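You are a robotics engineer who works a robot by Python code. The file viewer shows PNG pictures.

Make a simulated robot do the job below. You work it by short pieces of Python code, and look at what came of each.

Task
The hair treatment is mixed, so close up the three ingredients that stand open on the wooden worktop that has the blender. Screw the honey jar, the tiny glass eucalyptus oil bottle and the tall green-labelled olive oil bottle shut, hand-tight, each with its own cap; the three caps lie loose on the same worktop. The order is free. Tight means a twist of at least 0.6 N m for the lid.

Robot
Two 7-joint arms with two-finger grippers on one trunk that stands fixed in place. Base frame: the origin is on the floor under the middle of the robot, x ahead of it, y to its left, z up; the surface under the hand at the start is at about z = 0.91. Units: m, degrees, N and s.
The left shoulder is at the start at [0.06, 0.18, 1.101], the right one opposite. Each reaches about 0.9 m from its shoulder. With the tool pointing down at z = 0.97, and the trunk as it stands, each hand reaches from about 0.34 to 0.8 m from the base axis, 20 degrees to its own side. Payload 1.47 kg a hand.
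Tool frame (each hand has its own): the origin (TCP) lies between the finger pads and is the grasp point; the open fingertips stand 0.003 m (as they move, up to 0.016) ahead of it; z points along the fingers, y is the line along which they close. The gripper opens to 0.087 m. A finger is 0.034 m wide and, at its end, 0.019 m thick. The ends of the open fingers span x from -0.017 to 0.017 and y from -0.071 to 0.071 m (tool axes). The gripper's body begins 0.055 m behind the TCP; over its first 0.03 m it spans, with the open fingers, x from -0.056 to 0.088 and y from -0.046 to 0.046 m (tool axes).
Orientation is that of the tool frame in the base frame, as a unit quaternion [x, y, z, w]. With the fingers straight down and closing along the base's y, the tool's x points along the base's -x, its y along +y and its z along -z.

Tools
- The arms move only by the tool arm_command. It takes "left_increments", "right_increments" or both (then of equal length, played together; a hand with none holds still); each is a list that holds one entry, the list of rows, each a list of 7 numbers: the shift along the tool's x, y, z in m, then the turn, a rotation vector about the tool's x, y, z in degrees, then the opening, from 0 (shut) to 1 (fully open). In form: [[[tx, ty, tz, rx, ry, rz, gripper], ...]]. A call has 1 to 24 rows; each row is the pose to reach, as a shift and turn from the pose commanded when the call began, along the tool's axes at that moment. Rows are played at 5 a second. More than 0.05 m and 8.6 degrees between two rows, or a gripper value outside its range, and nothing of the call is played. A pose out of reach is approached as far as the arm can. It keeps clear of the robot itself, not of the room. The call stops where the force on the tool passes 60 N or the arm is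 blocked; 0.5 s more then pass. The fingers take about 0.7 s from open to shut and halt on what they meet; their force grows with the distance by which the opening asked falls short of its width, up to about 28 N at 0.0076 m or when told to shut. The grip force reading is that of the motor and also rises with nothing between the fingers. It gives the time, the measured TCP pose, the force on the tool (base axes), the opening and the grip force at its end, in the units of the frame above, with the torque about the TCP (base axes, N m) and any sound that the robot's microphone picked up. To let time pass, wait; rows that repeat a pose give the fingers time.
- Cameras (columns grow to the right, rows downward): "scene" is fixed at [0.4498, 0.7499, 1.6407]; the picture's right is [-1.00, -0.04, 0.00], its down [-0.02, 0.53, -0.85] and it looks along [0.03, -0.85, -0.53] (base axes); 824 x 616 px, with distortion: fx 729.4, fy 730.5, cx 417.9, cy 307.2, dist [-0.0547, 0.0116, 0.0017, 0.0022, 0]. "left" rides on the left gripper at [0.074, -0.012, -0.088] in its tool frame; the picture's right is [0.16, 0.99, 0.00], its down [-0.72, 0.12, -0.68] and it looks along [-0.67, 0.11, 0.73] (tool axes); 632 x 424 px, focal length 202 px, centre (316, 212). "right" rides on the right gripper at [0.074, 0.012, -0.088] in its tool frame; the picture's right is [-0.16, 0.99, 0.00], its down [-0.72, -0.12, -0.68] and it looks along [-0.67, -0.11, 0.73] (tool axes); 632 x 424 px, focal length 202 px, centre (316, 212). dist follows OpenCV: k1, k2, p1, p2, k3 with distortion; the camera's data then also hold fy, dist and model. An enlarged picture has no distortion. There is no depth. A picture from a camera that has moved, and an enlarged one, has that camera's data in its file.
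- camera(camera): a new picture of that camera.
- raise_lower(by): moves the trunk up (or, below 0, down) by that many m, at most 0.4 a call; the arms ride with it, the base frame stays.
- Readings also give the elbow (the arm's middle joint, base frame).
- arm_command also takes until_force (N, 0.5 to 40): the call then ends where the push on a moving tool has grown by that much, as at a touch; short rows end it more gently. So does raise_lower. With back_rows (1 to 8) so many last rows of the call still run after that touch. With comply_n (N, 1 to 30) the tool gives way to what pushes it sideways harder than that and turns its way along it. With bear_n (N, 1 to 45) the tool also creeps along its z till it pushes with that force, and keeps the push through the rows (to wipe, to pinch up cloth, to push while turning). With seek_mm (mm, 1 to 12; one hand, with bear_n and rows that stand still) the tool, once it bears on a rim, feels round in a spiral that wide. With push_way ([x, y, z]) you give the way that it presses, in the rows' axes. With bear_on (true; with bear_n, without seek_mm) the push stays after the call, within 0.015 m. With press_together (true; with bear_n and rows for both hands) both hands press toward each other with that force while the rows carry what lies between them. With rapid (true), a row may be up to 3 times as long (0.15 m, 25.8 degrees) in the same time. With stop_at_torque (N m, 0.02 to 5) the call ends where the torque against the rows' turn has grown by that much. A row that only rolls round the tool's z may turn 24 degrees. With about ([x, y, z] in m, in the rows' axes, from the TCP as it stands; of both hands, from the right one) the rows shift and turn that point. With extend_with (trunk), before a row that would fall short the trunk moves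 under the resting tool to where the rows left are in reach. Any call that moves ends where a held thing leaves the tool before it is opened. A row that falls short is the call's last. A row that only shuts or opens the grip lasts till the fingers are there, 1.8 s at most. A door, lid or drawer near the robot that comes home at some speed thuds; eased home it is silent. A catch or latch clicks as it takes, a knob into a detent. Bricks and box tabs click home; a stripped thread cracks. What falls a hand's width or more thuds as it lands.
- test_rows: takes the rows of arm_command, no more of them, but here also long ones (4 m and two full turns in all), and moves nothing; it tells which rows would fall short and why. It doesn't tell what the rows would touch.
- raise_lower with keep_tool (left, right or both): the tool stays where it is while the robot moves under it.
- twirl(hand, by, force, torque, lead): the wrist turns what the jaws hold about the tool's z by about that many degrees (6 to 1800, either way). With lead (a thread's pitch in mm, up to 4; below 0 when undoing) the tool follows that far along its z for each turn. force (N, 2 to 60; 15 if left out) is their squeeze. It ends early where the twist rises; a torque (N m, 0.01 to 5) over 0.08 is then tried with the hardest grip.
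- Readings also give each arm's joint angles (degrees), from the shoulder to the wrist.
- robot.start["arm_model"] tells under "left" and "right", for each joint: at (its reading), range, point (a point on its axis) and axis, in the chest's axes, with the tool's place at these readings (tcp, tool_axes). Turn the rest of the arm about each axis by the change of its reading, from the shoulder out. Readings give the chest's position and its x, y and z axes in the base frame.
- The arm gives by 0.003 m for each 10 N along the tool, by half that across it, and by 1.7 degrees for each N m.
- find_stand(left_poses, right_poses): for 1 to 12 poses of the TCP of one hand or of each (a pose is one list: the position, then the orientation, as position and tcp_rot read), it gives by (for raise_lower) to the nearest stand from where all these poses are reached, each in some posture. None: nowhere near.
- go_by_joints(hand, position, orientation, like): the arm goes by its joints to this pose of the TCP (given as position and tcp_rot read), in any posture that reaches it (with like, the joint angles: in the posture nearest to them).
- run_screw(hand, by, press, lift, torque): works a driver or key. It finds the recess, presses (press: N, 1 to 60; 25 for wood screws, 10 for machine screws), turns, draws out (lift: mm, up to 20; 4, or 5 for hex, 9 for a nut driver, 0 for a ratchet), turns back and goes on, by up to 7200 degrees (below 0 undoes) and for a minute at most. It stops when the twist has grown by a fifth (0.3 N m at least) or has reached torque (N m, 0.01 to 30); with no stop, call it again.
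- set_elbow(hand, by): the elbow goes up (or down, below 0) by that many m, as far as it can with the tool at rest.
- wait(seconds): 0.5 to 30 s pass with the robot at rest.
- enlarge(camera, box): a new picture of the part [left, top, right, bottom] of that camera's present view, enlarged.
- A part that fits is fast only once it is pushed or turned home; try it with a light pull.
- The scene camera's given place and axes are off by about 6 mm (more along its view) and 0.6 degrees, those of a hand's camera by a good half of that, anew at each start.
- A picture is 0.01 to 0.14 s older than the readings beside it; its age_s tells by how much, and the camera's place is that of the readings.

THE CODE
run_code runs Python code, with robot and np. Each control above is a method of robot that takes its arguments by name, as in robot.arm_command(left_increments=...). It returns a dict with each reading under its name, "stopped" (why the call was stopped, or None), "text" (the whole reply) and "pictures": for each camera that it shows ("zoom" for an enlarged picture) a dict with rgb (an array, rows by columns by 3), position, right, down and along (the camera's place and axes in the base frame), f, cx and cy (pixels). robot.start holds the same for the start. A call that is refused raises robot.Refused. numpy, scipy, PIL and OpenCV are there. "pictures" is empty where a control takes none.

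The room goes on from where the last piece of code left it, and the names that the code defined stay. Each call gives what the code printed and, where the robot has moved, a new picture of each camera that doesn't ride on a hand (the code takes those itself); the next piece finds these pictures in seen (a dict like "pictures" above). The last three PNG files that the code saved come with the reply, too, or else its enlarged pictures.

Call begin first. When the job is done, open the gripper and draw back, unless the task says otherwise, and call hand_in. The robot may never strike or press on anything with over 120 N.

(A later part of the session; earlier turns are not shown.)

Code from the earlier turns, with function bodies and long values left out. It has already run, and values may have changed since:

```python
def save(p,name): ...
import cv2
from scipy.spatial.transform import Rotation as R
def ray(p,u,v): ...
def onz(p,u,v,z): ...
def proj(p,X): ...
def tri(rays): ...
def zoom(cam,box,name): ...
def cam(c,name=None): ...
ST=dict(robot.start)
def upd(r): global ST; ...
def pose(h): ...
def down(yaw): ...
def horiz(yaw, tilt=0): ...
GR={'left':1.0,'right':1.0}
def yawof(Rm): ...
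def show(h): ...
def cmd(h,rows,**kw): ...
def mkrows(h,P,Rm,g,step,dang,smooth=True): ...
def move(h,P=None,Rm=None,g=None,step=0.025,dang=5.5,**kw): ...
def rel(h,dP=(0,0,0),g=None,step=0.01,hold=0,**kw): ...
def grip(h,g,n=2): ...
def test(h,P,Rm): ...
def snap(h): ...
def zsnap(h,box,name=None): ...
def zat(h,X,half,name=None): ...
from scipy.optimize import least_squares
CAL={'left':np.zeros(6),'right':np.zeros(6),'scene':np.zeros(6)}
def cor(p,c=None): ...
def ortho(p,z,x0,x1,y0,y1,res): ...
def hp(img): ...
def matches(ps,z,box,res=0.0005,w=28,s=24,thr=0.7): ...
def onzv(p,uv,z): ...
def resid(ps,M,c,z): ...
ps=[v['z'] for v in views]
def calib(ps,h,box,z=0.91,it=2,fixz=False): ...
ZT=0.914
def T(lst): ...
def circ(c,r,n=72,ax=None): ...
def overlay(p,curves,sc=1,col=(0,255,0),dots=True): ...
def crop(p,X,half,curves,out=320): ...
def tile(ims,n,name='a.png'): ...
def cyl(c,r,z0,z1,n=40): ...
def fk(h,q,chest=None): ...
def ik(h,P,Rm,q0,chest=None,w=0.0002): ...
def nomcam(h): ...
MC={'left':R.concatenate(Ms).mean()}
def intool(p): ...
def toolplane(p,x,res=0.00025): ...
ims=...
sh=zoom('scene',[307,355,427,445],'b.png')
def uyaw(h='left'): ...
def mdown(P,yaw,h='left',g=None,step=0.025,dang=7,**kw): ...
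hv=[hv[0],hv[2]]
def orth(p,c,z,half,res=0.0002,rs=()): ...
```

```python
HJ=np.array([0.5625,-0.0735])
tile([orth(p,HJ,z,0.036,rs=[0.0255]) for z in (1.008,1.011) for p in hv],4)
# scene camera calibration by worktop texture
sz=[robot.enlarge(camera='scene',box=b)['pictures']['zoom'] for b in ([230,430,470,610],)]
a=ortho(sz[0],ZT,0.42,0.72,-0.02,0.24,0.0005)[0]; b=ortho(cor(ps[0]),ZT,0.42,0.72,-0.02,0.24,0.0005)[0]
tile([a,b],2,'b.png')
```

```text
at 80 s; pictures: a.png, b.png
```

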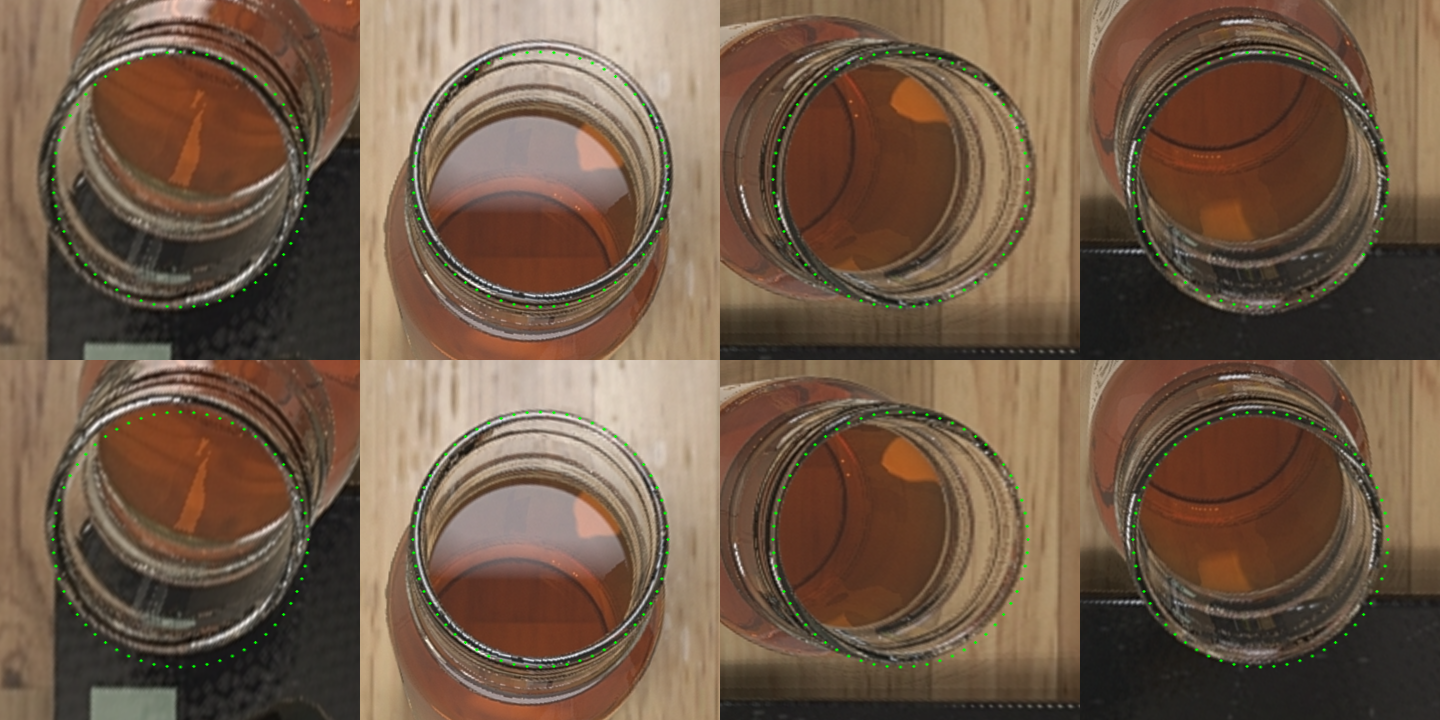

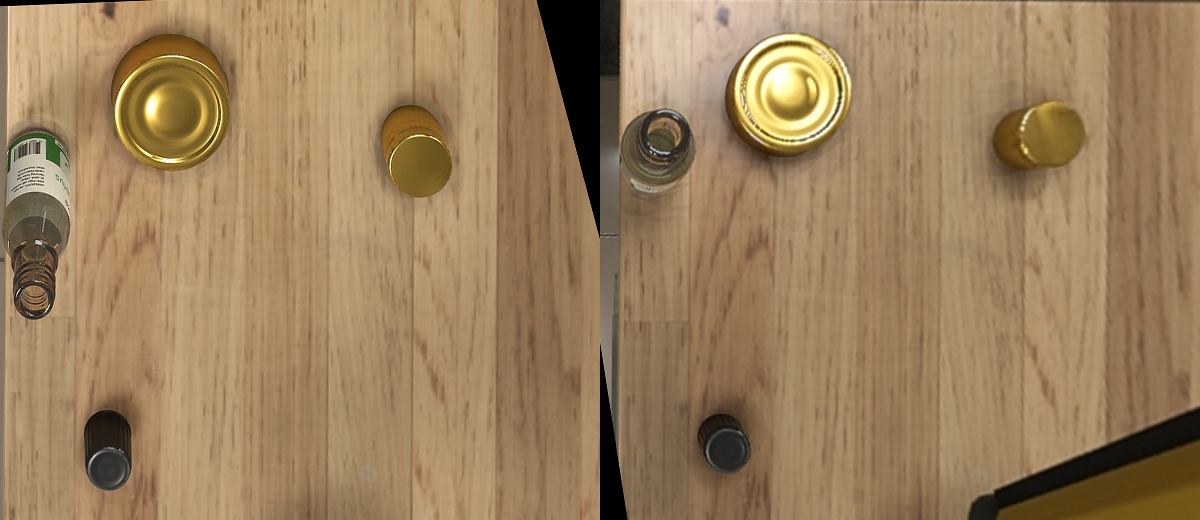

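```python
HJ=np.array([0.5618,-0.0728]); HTOP=1.008
np.set_printoptions(precision=4)
sz=[robot.enlarge(camera='scene',box=b)['pictures']['zoom'] for b in ([230,430,470,610],[220,360,460,540])]
allp=sz+[ps[i] for i in (0,2,4,6,7)]
for it in range(2):
    M=matches(allp,ZT,(0.42,0.75,-0.10,0.235),s=26,thr=0.65); M=M[(M[:,0]<2)&(M[:,1]>=2)]
    Pw=np.array([onzv(cor(allp[int(m[1])]),m[None,4:6],ZT)[0] for m in M])
    def f(c):
        e=[]
        for k in (0,1):
            m=M[:,0]==k; e.append(((proj(cor(sz[k],c),Pw[m])-M[m,2:4])/sz[k]['f']/0.0005).ravel())
        e=np.concatenate(e); e=np.sign(e)*np.sqrt(np.log1p(e*e))*np.sqrt(40/len(M))
        e2=(proj(cor(sh,c),[*HJ,HTOP])[0]-[412.5,133])/sh['f']/0.0006
        return np.r_[e,e2,c[:3]/[0.005,0.005,0.008],c[3:]/0.008]
    s=least_squares(f,CAL['scene'],x_scale=0.001); CAL['scene']=s.x; print(len(M),s.x,s.fun[-8:])
tile([crop(sh,[*HJ,0.965],0.06,cyl(HJ,0.0335,ZT,0.98)+[circ([*HJ,HTOP],0.0255,40)],600),crop(sz[0],[0.4445,0.159,0.955],0.06,cyl([0.4445,0.159],0.0155,ZT,0.96)+[circ([0.4445,0.159,0.992],0.008,40)],600)],2)
```

```text
1734 [-0.0063 -0.0012  0.0127 -0.0026 -0.0004 -0.0005] [-1.4374  1.0476 -1.263  -0.2345  1.5933 -0.3275 -0.0497 -0.0632]
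1714 [-0.0061 -0.0013  0.0127 -0.0027 -0.0006 -0.0003] [-1.4713  1.0611 -1.2181 -0.2583  1.5844 -0.3415 -0.0716 -0.0414]
at 80 s; pictures: a.png
```

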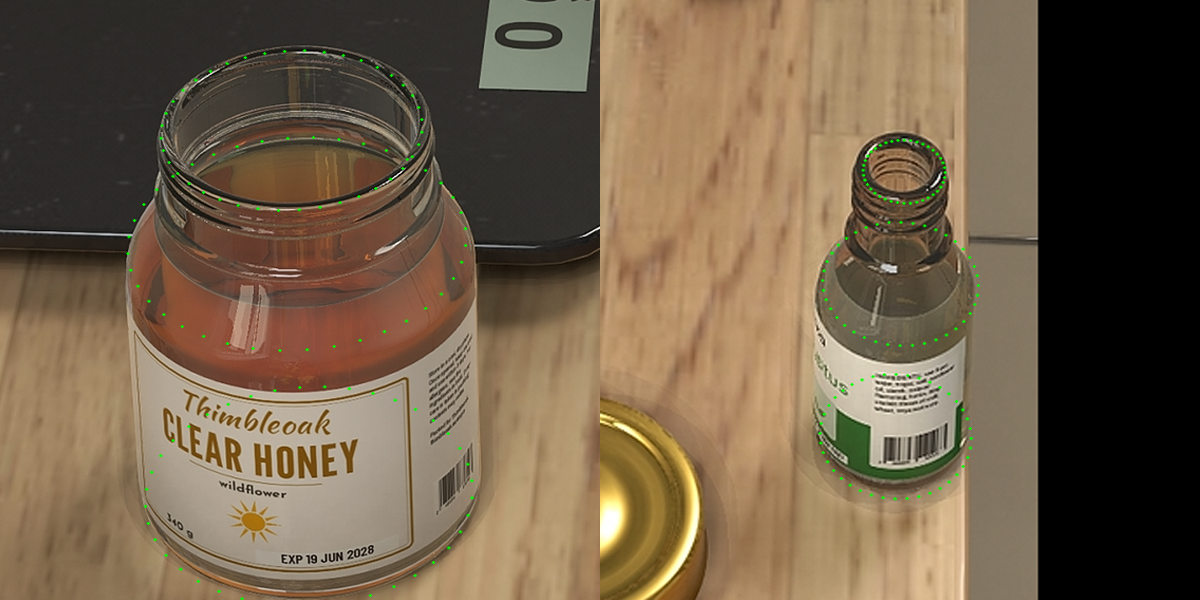

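```python
def best(h):
    # mean of the TCP reading and of what the camera's pose gives
    p=cam(h); P,Rm=pose(h)
    Rc=R.from_matrix(np.stack([p['right'],p['down'],p['along']],1))*MC[h].inv()
    Rb=R.concatenate([Rm,Rc]).mean()
    return (P+p['position']-Rb.apply(nomcam(h)))/2,Rb
mdown([0.54,0.08,1.09],20)
mdown([0.511,0.1915,1.06],78,g=0.8); show('left')
mdown([0.511,0.1915,0.965],78); upd(robot.wait(seconds=0.5)); show('left'); print(best('left')[0])
z=zat('left',[0.511,0.1915,0.925],75,'b.png')
tile([orth(z,[0.511,0.1915],zz,0.04,rs=[0.0285]) for zz in (0.914,0.927)],2)
```

```text
left t 85.1 p [0.5122 0.1912 1.0602] z [ 0.0013 -0.0016 -1.    ] yaw 77.8 F [-0.8, -0.2, 0.9] T [-0.02, 0.02, 0.01] open 0.0713 gf 2.6 q [-41.0, 27.7, -45.7, 107.1, -0.7, 52.4, 76.9] stop None
left t 86.9 p [0.5091 0.1906 0.965 ] z [ 0.0013 -0.0016 -1.    ] yaw 77.8 F [0.1, 0.1, -0.1] T [0.02, -0.01, 0.03] open 0.0713 gf 3.2 q [-32.7, 36.2, -40.7, 112.0, 4.3, 38.4, 72.5] stop None
[0.5095 0.1915 0.9653]
at 87 s; pictures: scene, b.png, a.png
```

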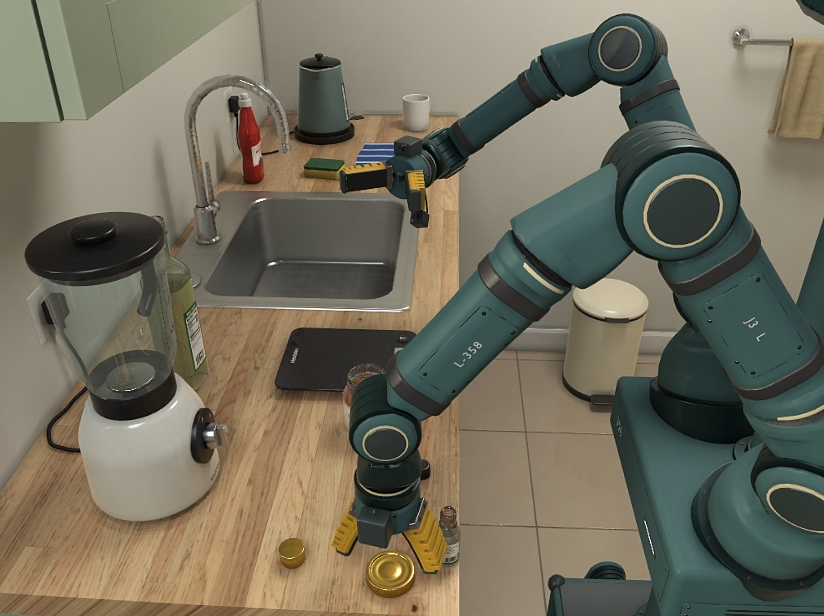

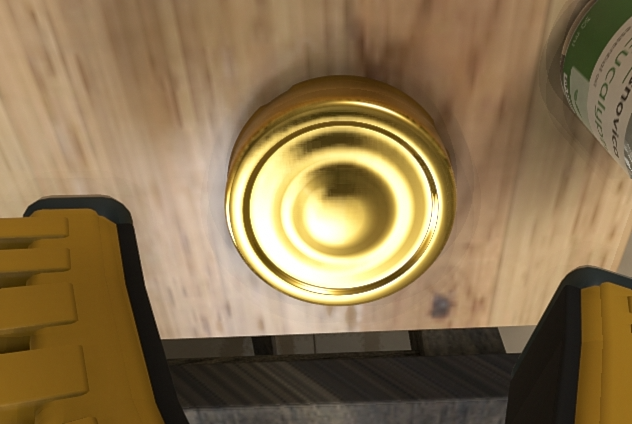

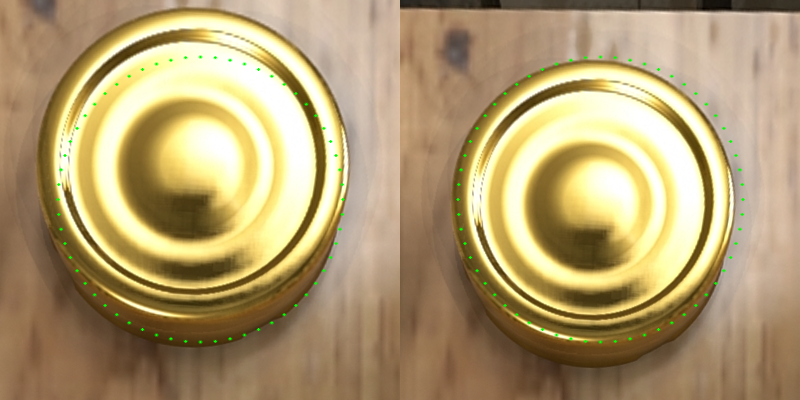

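```python
rel('left',[-0.0002,-0.001,-0.025],step=0.008); show('left')
r=rel('left',[0,0,-0.025],step=0.002,until_force=2.5); show('left'); print(r['text'][:300])
z=zsnap('left',[200,120,440,281],'b.png')
zoom('scene',[310,480,490,615],'a.png')
```

```text
left t 88.0 p [0.5107 0.191  0.9397] z [-0.0016 -0.0013 -1.    ] yaw 77.8 F [0.1, -0.5, 0.4] T [-0.01, -0.01, -0.01] open 0.0713 gf 2.7 q [-30.4, 38.7, -39.0, 112.5, 5.6, 35.1, 71.5] stop None
left t 90.8 p [0.5098 0.1898 0.9215] z [ 0.0016  0.0013 -1.    ] yaw 77.9 F [0.1, 0.4, 0.1] T [0.01, 0.01, 0.0] open 0.0696 gf 0.9 q [-28.7, 40.6, -37.7, 112.9, 6.5, 32.6, 70.7] stop stopped in row 12 (left hand): the force on the tool changed by as much as was asked; the commanded pose now lies on the row's line, as far along as the tool got
time: 90.8
left_position: [0.5098, 0.1898, 0.9215]
left_tcp_rot: [-0.629, 0.778, 0.0, 0.001]
left_wrist_force: [0.1, 0.4, 0.1]
left_torque: [0.01, 0.01, 0.0]
left_opening: 0.0696
left_grasp_force: 0.9
left_joint angles: [-28.7, 40.6, -37.7, 112.9, 6.5, 32.6, 70.7]
left_elbow: [0.3006, 0.1675, 1.3774
at 91 s; pictures: scene, b.png, a.png
```

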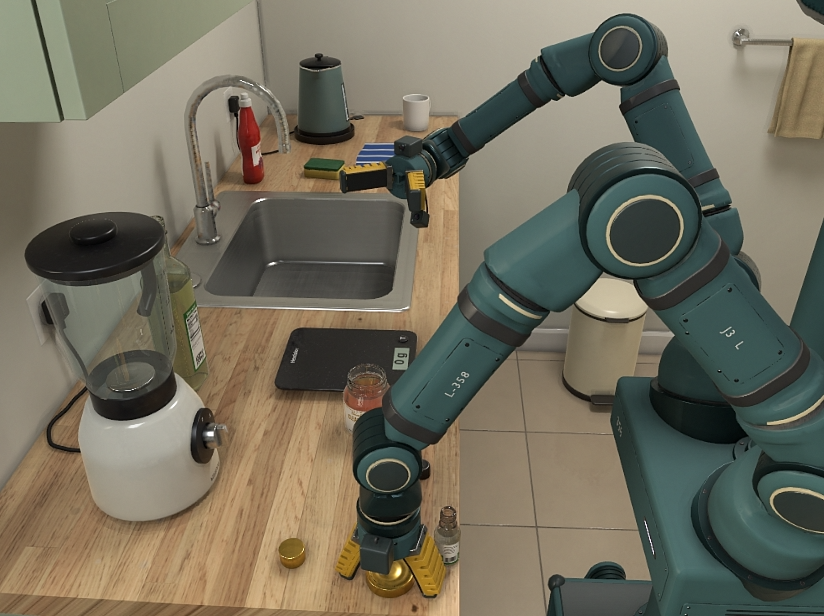

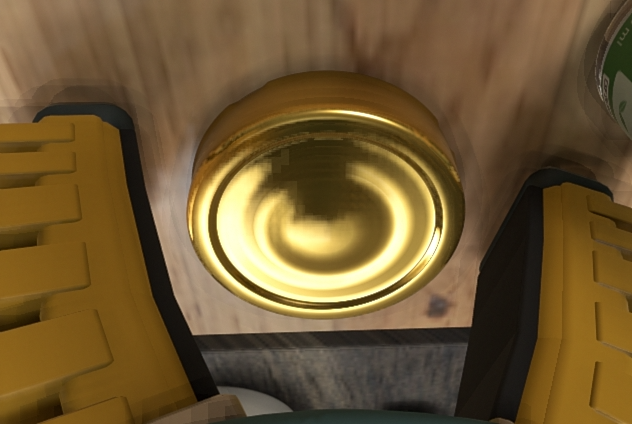

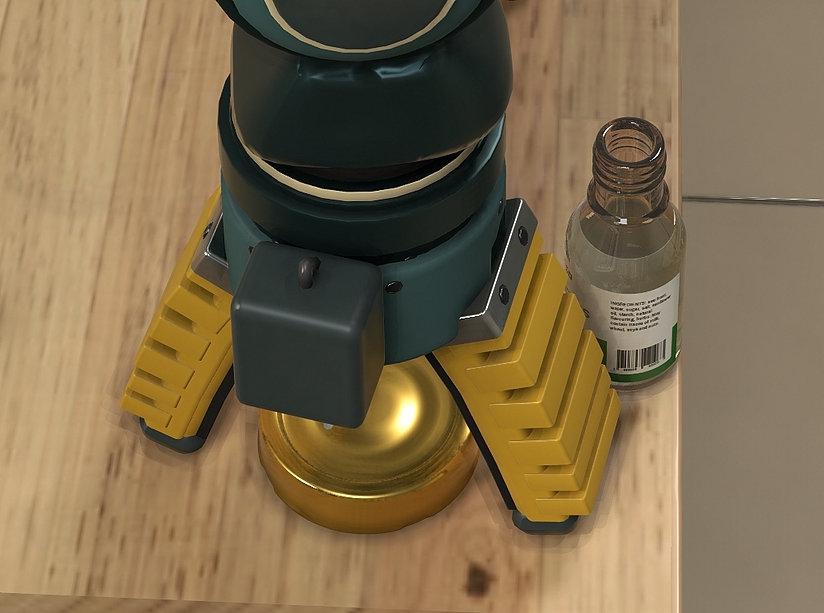

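```python
def torth(p,zt,half,rs=(),res=0.0002,c=(0,0)):
    # view of the plane tool z=zt ; picture right = tool +x, picture up = tool +y
    return orth(intool(p),c,zt,half,res,rs)
rel('left',[0,0,0.0045],step=0.003,hold=1)
z0=zsnap('left',[200,120,440,281])
cmd('left',[[0,0,0,0,0,0,g] for g in (0.76,0.72,0.69,0.66,0.63,0.60,0.57,0.55,0.55,0.55)]); show('left')
z=zsnap('left',[200,120,440,281],'b.png')
tile([torth(zz,zt,0.04,rs=[0.028]) for zz in (z0,z) for zt in (0.0,0.013)],2)
```

```text
left t 93.8 p [0.5102 0.1913 0.9264] z [ 0.  0. -1.] yaw 77.8 F [-0.6, -0.7, 0.5] T [0.0, 0.05, 0.0] open 0.0537 gf 17.4 q [-29.3, 40.2, -38.2, 112.8, 6.2, 33.2, 71.0] stop None
at 94 s; pictures: scene, b.png, a.png
```

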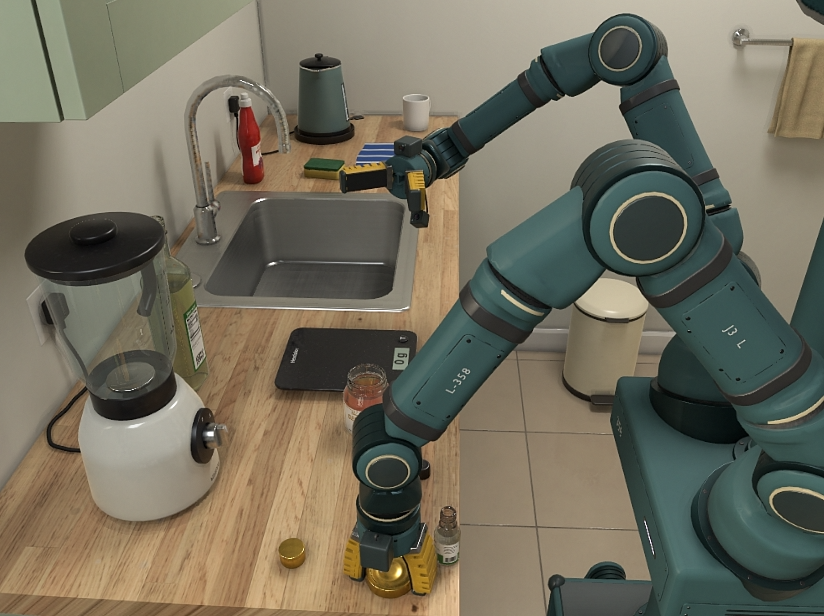

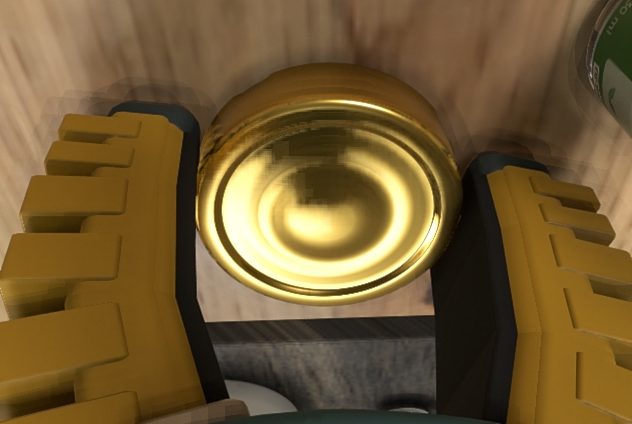

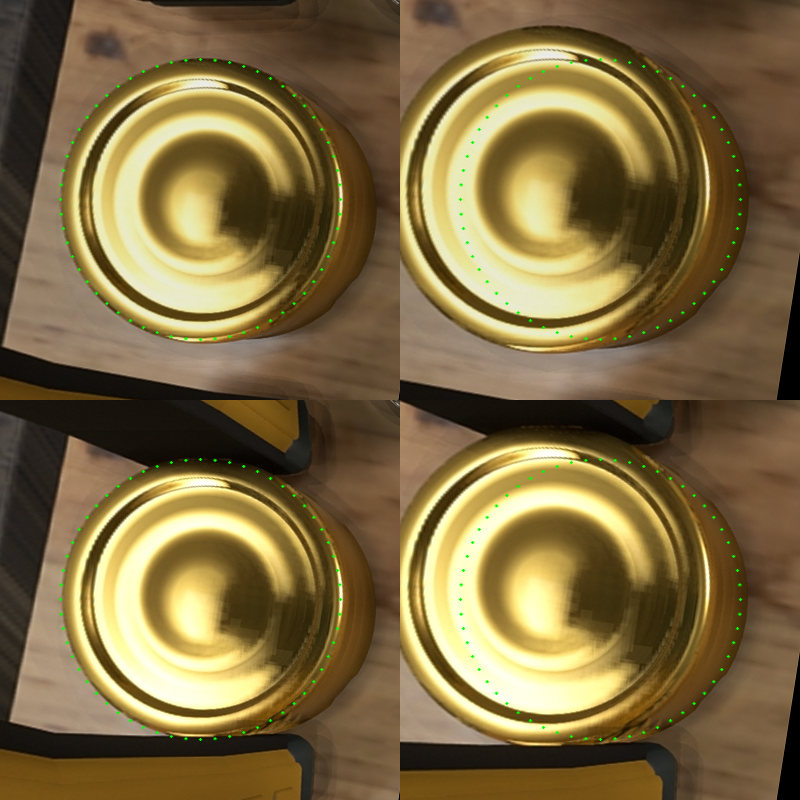

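```python
cmd('left',[[0,0,0,0,0,0,g] for g in (0.6,0.66,0.72,0.72)])
cmd('left',[[0.001,0,0,0,0,0,g] for g in (0.72,0.72,0.69,0.66,0.63,0.60,0.57,0.54,0.52,0.52,0.52)]); show('left')
z0=zsnap('left',[200,120,440,281])
rel('left',[0,0,0.02],step=0.005); rel('left',[0,0,0.11],step=0.02); show('left')
z=zsnap('left',[200,120,440,281],'b.png')
tile([torth(zz,zt,0.04,rs=[0.028]) for zz in (z0,z) for zt in (0.0,0.0125)],2)
```

```text
left t 98.1 p [0.5092 0.1899 0.9262] z [ 0.  0. -1.] yaw 77.7 F [0.4, -0.1, 2.5] T [-0.01, 0.0, -0.05] open 0.0532 gf 26.8 q [-29.4, 40.2, -38.2, 112.9, 6.2, 33.1, 71.1] stop None
left t 100.8 p [0.5093 0.1899 1.0565] z [ 0.  0. -1.] yaw 77.7 F [-0.1, 0.2, -0.2] T [-0.03, 0.01, -0.03] open 0.0529 gf 19.8 q [-41.2, 27.7, -45.9, 107.8, -0.8, 51.6, 77.0] stop None
at 101 s; pictures: scene, b.png, a.png
```

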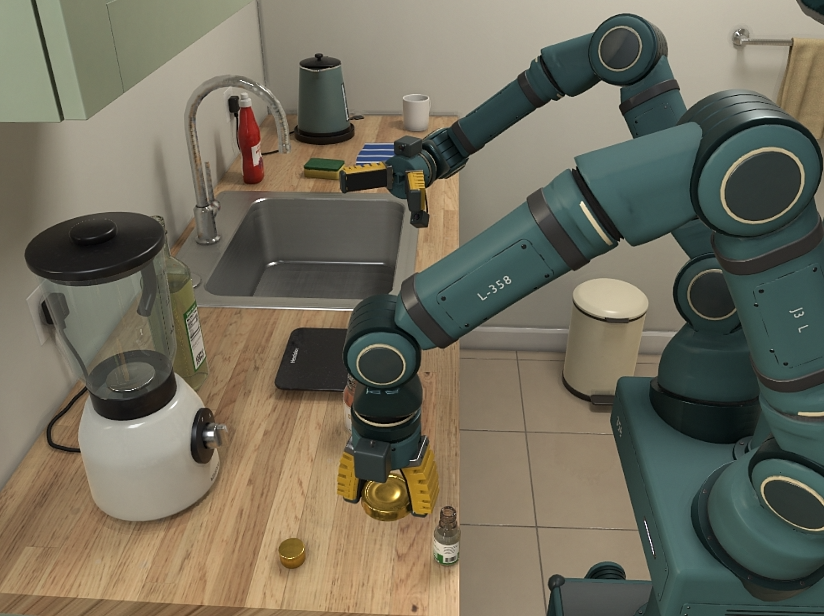

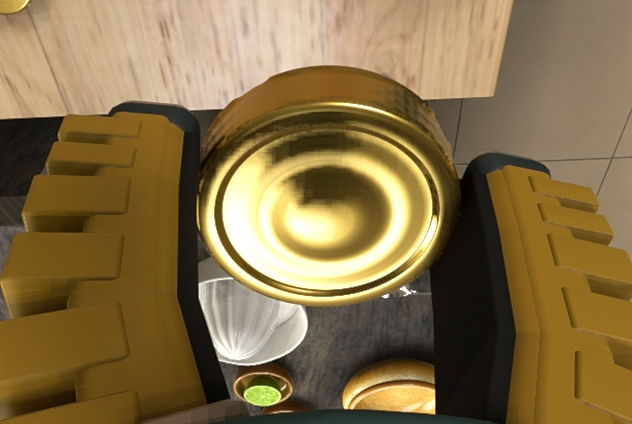

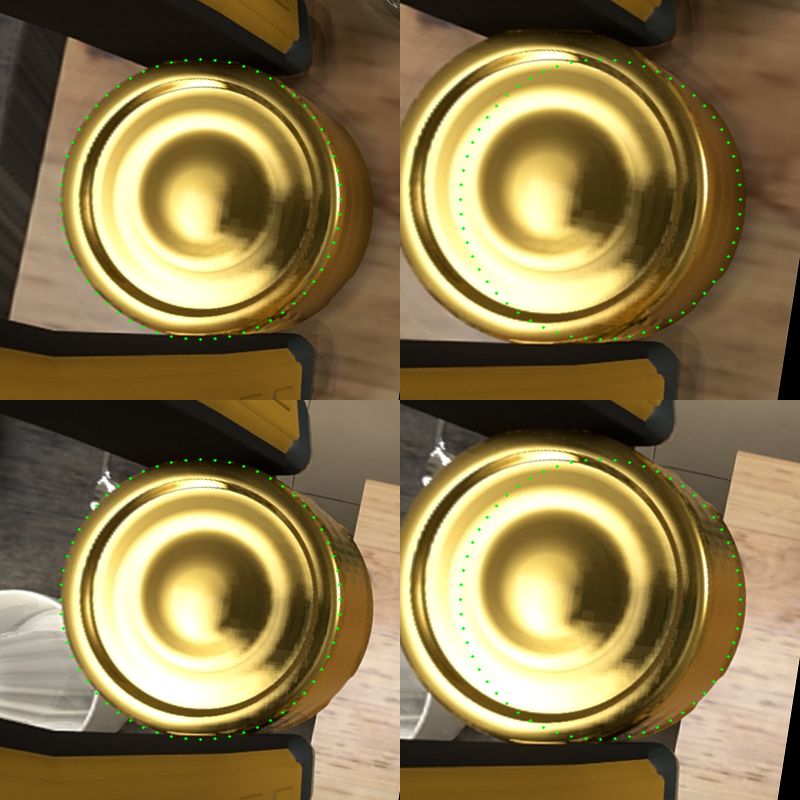

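```python
mdown([*HJ,1.07],125); show('left')
mdown([*HJ,1.033],125,step=0.01); upd(robot.wait(seconds=0.5)); show('left'); P,Rb=best('left'); print(P,Rb.apply([0,0,1]),ST['left_elbow'])
s1=zoom('scene',[299,320,436,423],'b.png')
z=zsnap('left',[200,100,440,261],'c.png')
tile([crop(s1,[*HJ,1.01],0.05,[circ([*HJ,HTOP],0.0255,40),circ(P+Rb.apply([0,0,0.0125]),0.028,40)],600),crop(z,[*HJ,1.01],0.05,[circ([*HJ,HTOP],0.0255,40),circ([*HJ,ZT],0.0335,40)],600)],2)
```

```text
left t 103.5 p [ 0.565  -0.0736  1.0679] z [-0.0018  0.0009 -1.    ] yaw 125.1 F [0.2, 0.5, 0.1] T [0.0, 0.0, 0.01] open 0.0529 gf 19.6 q [-56.8, 54.9, -46.6, 79.3, 19.7, 66.8, 138.3] stop None
left t 105.1 p [ 0.5601 -0.0722  1.0326] z [-0.0045  0.0001 -1.    ] yaw 125.0 F [-0.5, 0.3, -0.5] T [0.01, 0.0, -0.03] open 0.0529 gf 19.1 q [-56.3, 56.3, -45.5, 83.0, 20.7, 61.8, 137.3] stop None
[ 0.5606 -0.0719  1.0329] [-0.0027 -0.0003 -1.    ] [0.2601, 0.0075, 1.3557]
at 105 s; pictures: scene, b.png, c.png, a.png
```

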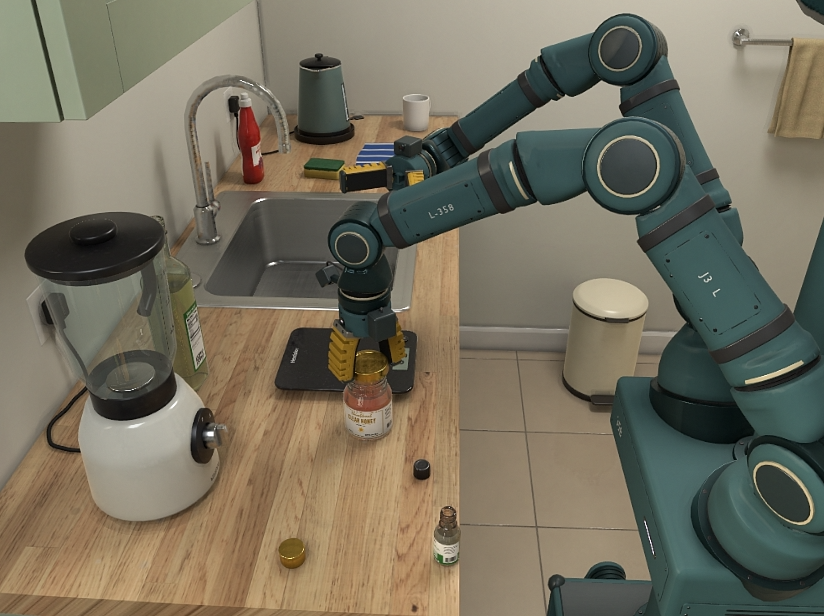

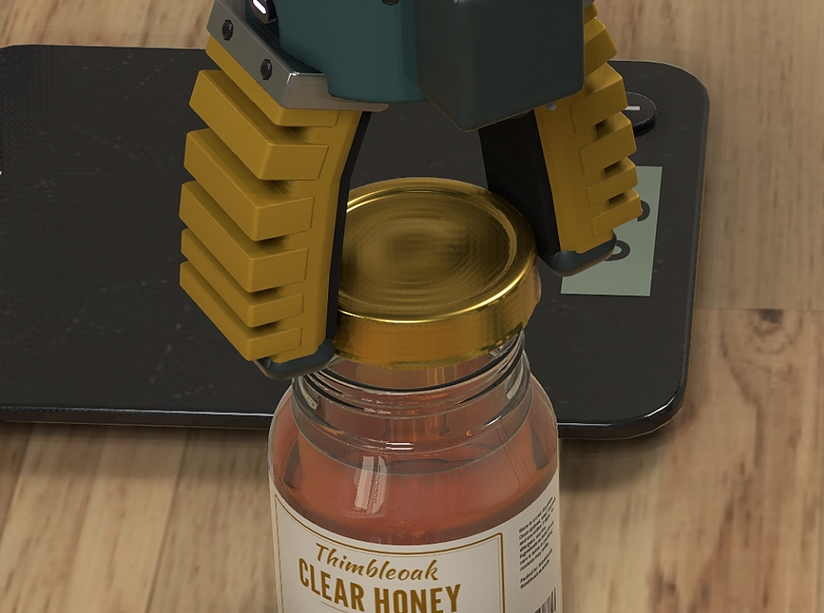

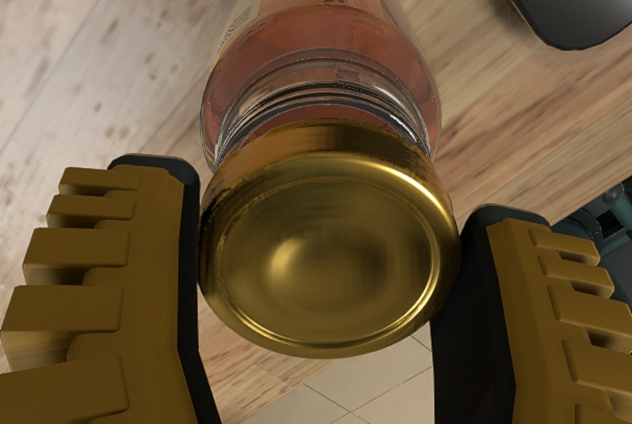

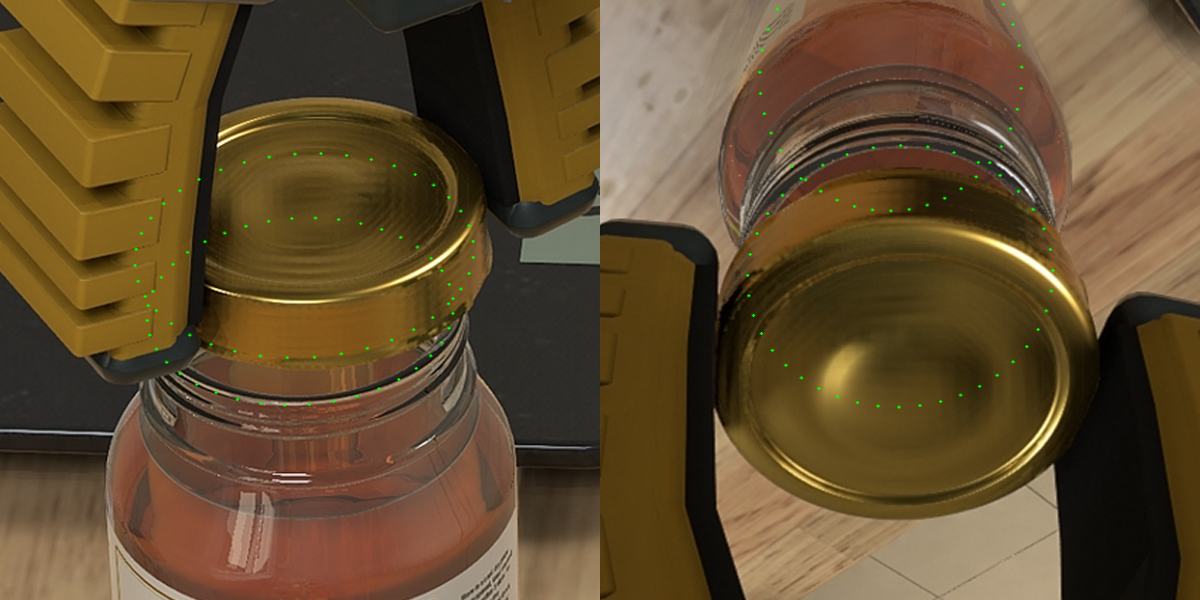

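```python
zz=zsnap('left',[200,70,440,231])
a=[torth(zz,zt,0.045,rs=[0.0255,0.0337]) for zt in (0.025,0.058)]
b=[orth(s1,HJ,zt,0.045,rs=[0.0255,0.028]) for zt in (1.008,1.034)]
tile(a+b,2)
print(zz['tr'].inv().apply(np.r_[HJ,HTOP]-P))
```

```text
[ 0.0015 -0.0006  0.0249]
at 105 s; pictures: a.png
```

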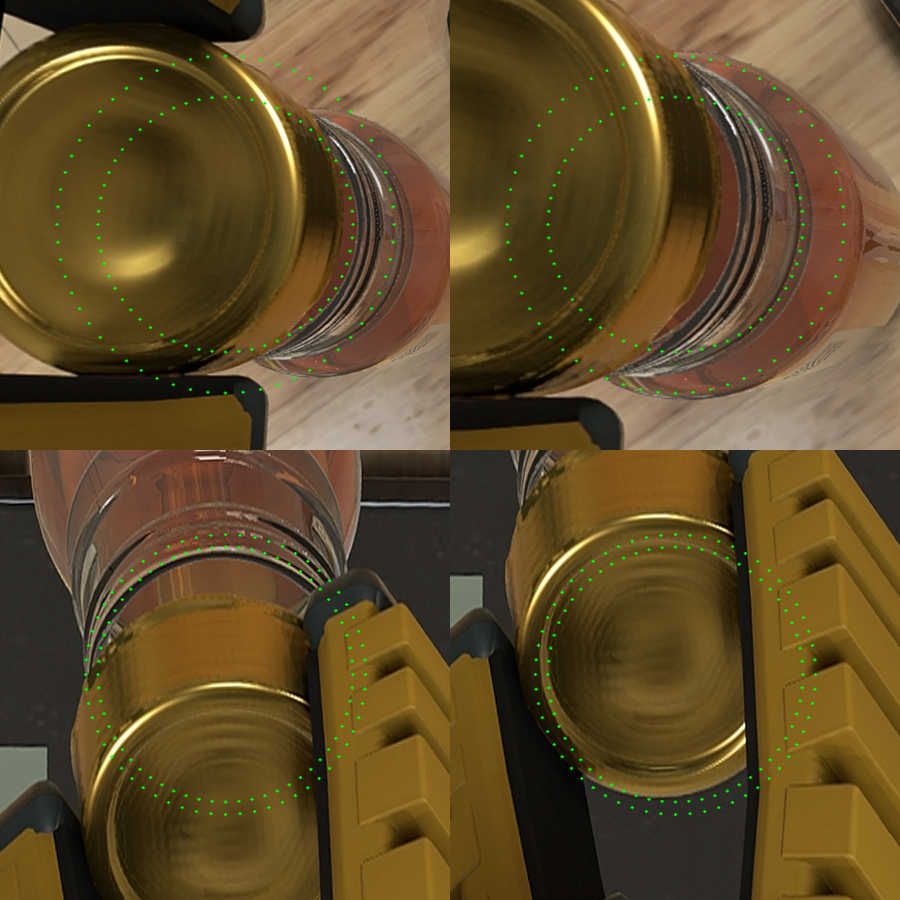

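```python
rel('left',[0.0018,-0.0015,-0.007],step=0.003,hold=1); show('left')
s1=zoom('scene',[299,320,436,423],'b.png')
r=rel('left',[0,0,-0.018],step=0.001,until_force=3); show('left'); print(best('left')[0])
s2=zoom('scene',[299,320,436,423],'c.png')
z=zsnap('left',[200,100,440,261],'a.png')
```

```text
left t 106.0 p [ 0.5616 -0.0744  1.0258] z [-0.0045  0.0001 -1.    ] yaw 125.1 F [0.0, 0.2, -0.5] T [-0.01, -0.01, -0.01] open 0.0529 gf 19.6 q [-55.8, 57.1, -45.1, 82.7, 21.0, 61.2, 137.2] stop None
left t 109.0 p [ 0.5618 -0.0741  1.0152] z [-0.0026  0.0036 -1.    ] yaw 125.0 F [0.4, -0.9, 0.6] T [-0.02, 0.01, 0.0] open 0.0529 gf 19.7 q [-55.5, 57.7, -44.7, 83.4, 21.4, 59.9, 137.0] stop stopped in row 13 (left hand): the force on the tool changed by as much as was asked; the commanded pose now lies on the row's line, as far along as the tool got
[ 0.562  -0.0738  1.015 ]
at 109 s; pictures: scene, b.png, c.png, a.png
```

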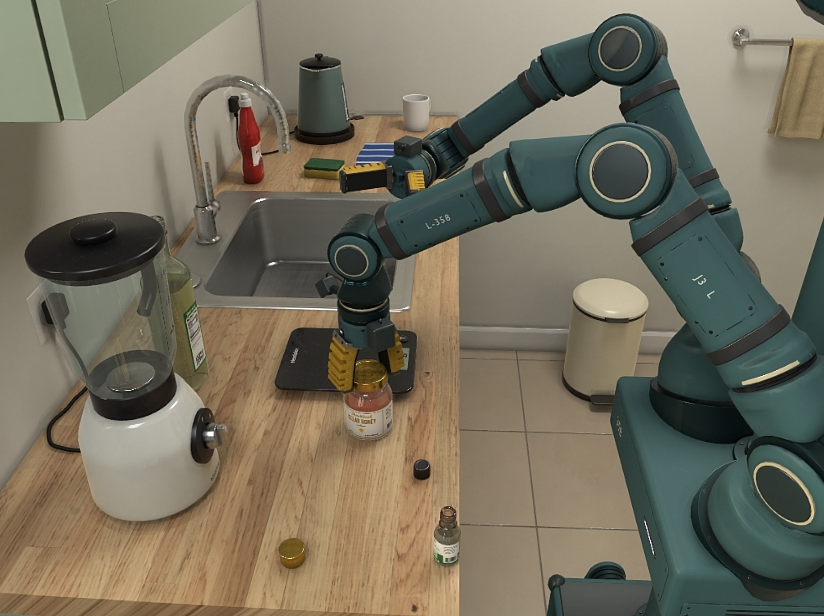

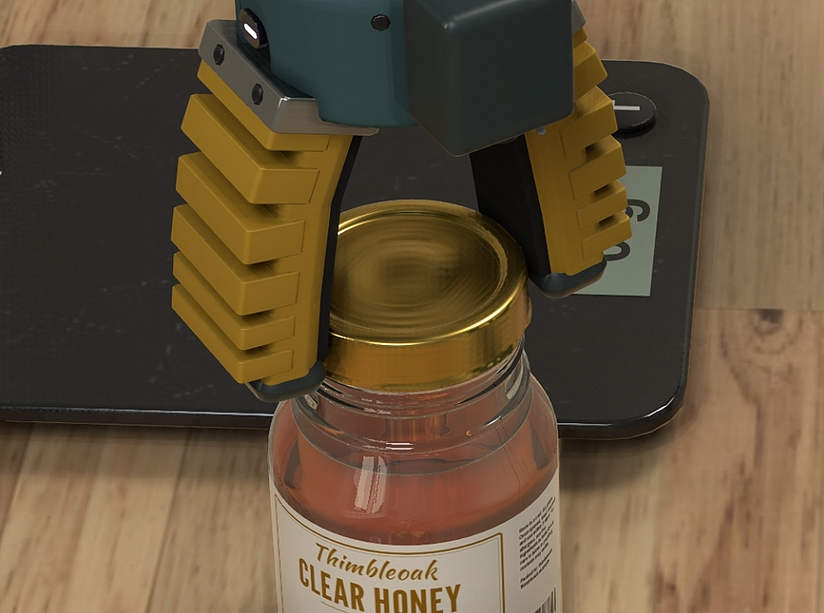

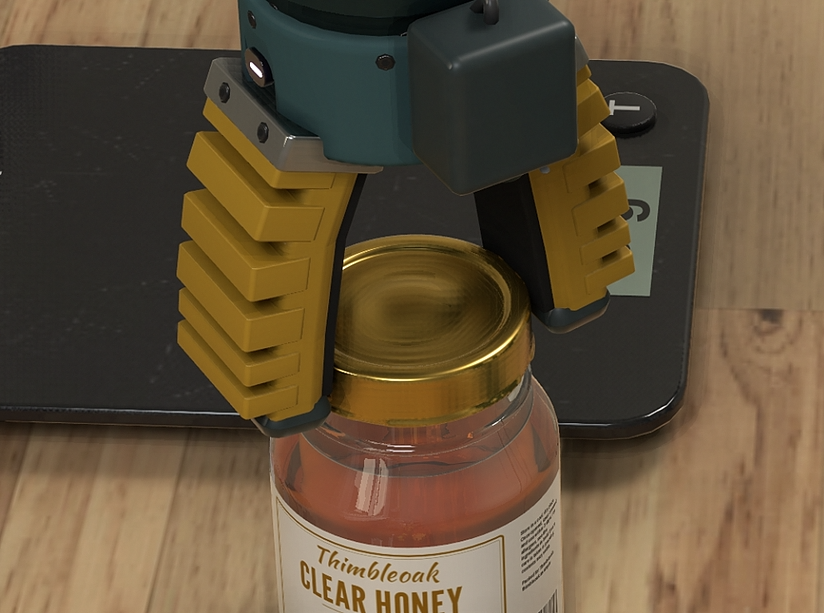

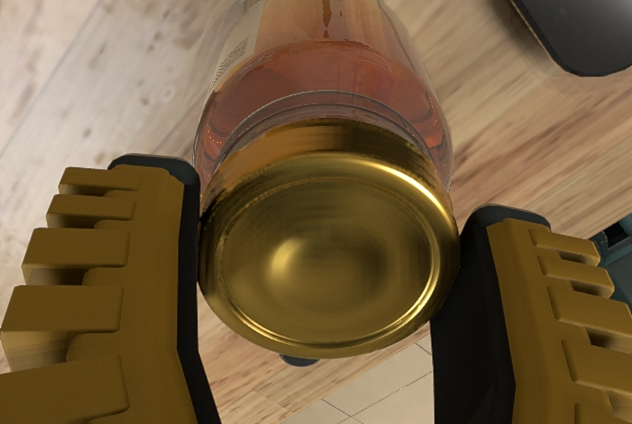

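```python
def turn(h,deg,step=6,bear=5,tq=None,g=None,**kw):
    if g is None:g=GR[h]
    n=int(np.ceil(abs(deg)/step)); rows=[[0,0,0,0,0,deg*a/n,g] for a in range(1,n+1)]
    if bear: kw['bear_n']=bear
    if tq: kw['stop_at_torque']=tq
    return cmd(h,rows,**kw)
def extra(r):
    return [l for l in r['text'].split('\n') if not any(l.startswith(k) for k in ('time','left_','right_','trunk','chest','left joints','right joints'))]
ims=[]
for i in range(2):
    r=turn('left',40,step=5,bear=5,tq=0.25); show('left'); print(extra(r))
    ims.append(robot.enlarge(camera='scene',box=[299,345,436,448])['pictures']['zoom']['rgb'])
    if r['stopped']: break
tile(ims,2)
```

```text
left t 111.0 p [ 0.5611 -0.0731  1.0144] z [ 0.  0. -1.] yaw 85.2 F [-1.9, 0.1, 5.9] T [0.01, -0.03, 0.06] open 0.053 gf 28.4 q [-50.4, 54.3, -35.3, 83.5, 11.7, 57.9, 103.7] stop None
[]
left t 113.0 p [ 0.561  -0.0734  1.014 ] z [ 0.0008 -0.0018 -1.    ] yaw 45.3 F [0.9, -0.6, 4.3] T [0.03, 0.05, 0.06] open 0.053 gf 28.1 q [-44.8, 51.5, -25.5, 83.7, 2.2, 56.9, 70.7] stop None
[]
at 113 s; pictures: scene, a.png
```

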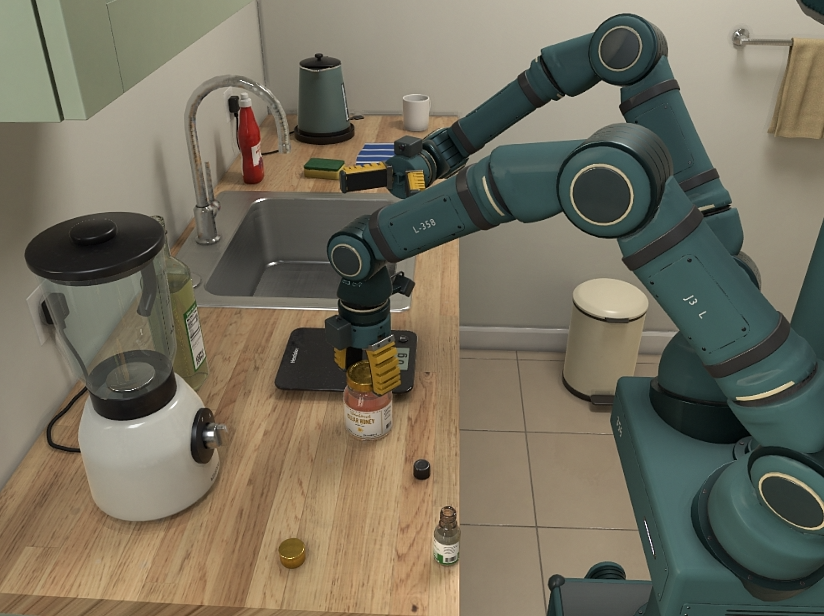

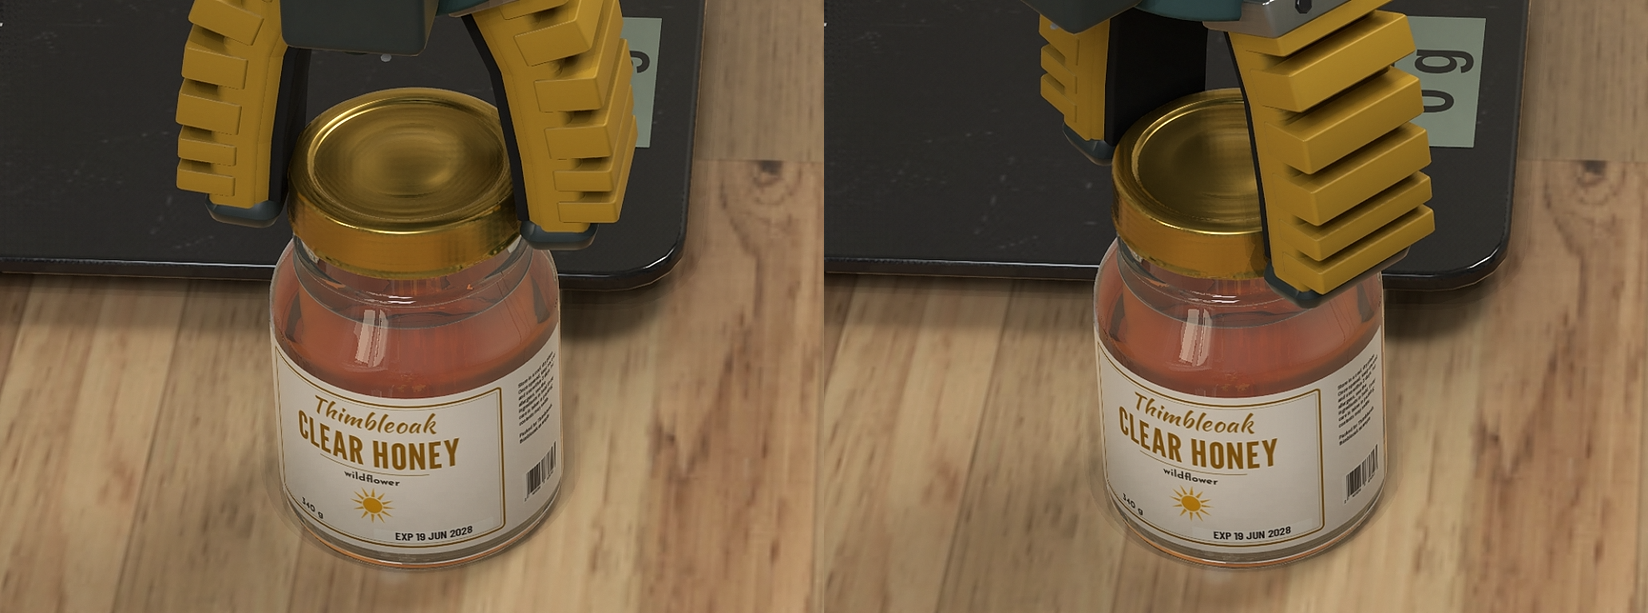

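```python
def lab(): return robot.enlarge(camera='scene',box=[299,345,436,448])['pictures']['zoom']['rgb']
def shift(a,b,box):
    x0,y0,x1,y1=box
    c=cv2.matchTemplate(cv2.cvtColor(b,cv2.COLOR_RGB2GRAY),cv2.cvtColor(a,cv2.COLOR_RGB2GRAY)[y0:y1,x0:x1],cv2.TM_CCOEFF_NORMED)
    _,m,_,(u,v)=cv2.minMaxLoc(c); return u-x0,v-y0,round(m,2)
prev=ims[-1]; ims=[prev]
for i in range(8):
    r=turn('left',25,step=5,bear=5,tq=0.25); show('left')
    im=lab(); s=shift(prev,im,(340,430,440,520)); print(s,extra(r)); prev=im
    if r['stopped'] or abs(s[0])>14: break
tile([ims[0],im],2)
```

```text
left t 114.4 p [ 0.5613 -0.0747  1.0138] z [ 0.002   0.0003 -1.    ] yaw 20.0 F [0.2, -0.2, 4.3] T [0.0, 0.04, 0.03] open 0.053 gf 27.7 q [-40.9, 50.3, -19.3, 83.7, -3.6, 57.0, 49.5] stop None
(-1, 0, 0.92) []
left t 115.9 p [ 0.5615 -0.0743  1.0136] z [ 0.  0. -1.] yaw -4.8 F [0.1, 0.7, 4.1] T [0.02, -0.03, 0.06] open 0.053 gf 27.7 q [-37.0, 49.5, -13.1, 83.6, -9.1, 57.5, 28.3] stop None
(-6, 0, 0.9) []
left t 117.3 p [ 0.5615 -0.0743  1.0133] z [ 0.0044  0.0009 -1.    ] yaw -29.5 F [1.7, -0.2, 5.0] T [0.03, 0.02, 0.02] open 0.053 gf 27.2 q [-33.3, 49.0, -7.2, 83.8, -14.5, 57.8, 7.3] stop None
(0, 0, 0.95) []
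left t 118.7 p [ 0.5622 -0.073   1.0134] z [ 0.0036 -0.0018 -1.    ] yaw -54.8 F [0.3, 0.0, 4.4] T [0.0, 0.06, 0.07] open 0.053 gf 27.7 q [-29.4, 48.8, -1.2, 83.8, -19.6, 58.7, -14.5] stop None
(-2, -1, 0.92) []
left t 120.1 p [ 0.5626 -0.0733  1.0132] z [ 0.0026  0.0031 -1.    ] yaw -79.8 F [0.4, 0.5, 3.5] T [-0.02, 0.05, 0.04] open 0.053 gf 27.2 q [-25.8, 49.0, 4.5, 83.5, -24.4, 60.0, -36.2] stop None
(-8, -2, 0.83) []
left t 121.5 p [ 0.5627 -0.0734  1.0129] z [-0.0032 -0.0024 -1.    ] yaw -105.0 F [-0.5, -0.2, 3.5] T [-0.04, 0.01, 0.06] open 0.053 gf 27.3 q [-22.0, 49.5, 10.3, 83.4, -28.8, 61.6, -58.4] stop None
(-1, 0, 0.96) []
left t 122.9 p [ 0.5619 -0.0739  1.0126] z [ 0.0027 -0.001  -1.    ] yaw -129.6 F [0.4, 0.4, 6.7] T [0.06, 0.09, 0.1] open 0.053 gf 28.0 q [-18.7, 50.0, 15.5, 83.6, -33.3, 62.7, -80.2] stop None
(-4, -1, 0.93) []
left t 124.4 p [ 0.5615 -0.0728  1.0114] z [-0.0015 -0.0024 -1.    ] yaw -154.7 F [0.3, -0.5, 5.3] T [-0.01, 0.09, 0.13] open 0.053 gf 27.6 q [-15.3, 50.7, 20.9, 83.7, -37.3, 64.4, -102.9] stop None
(-58, -7, 0.35) []
at 124 s; pictures: scene, a.png
```

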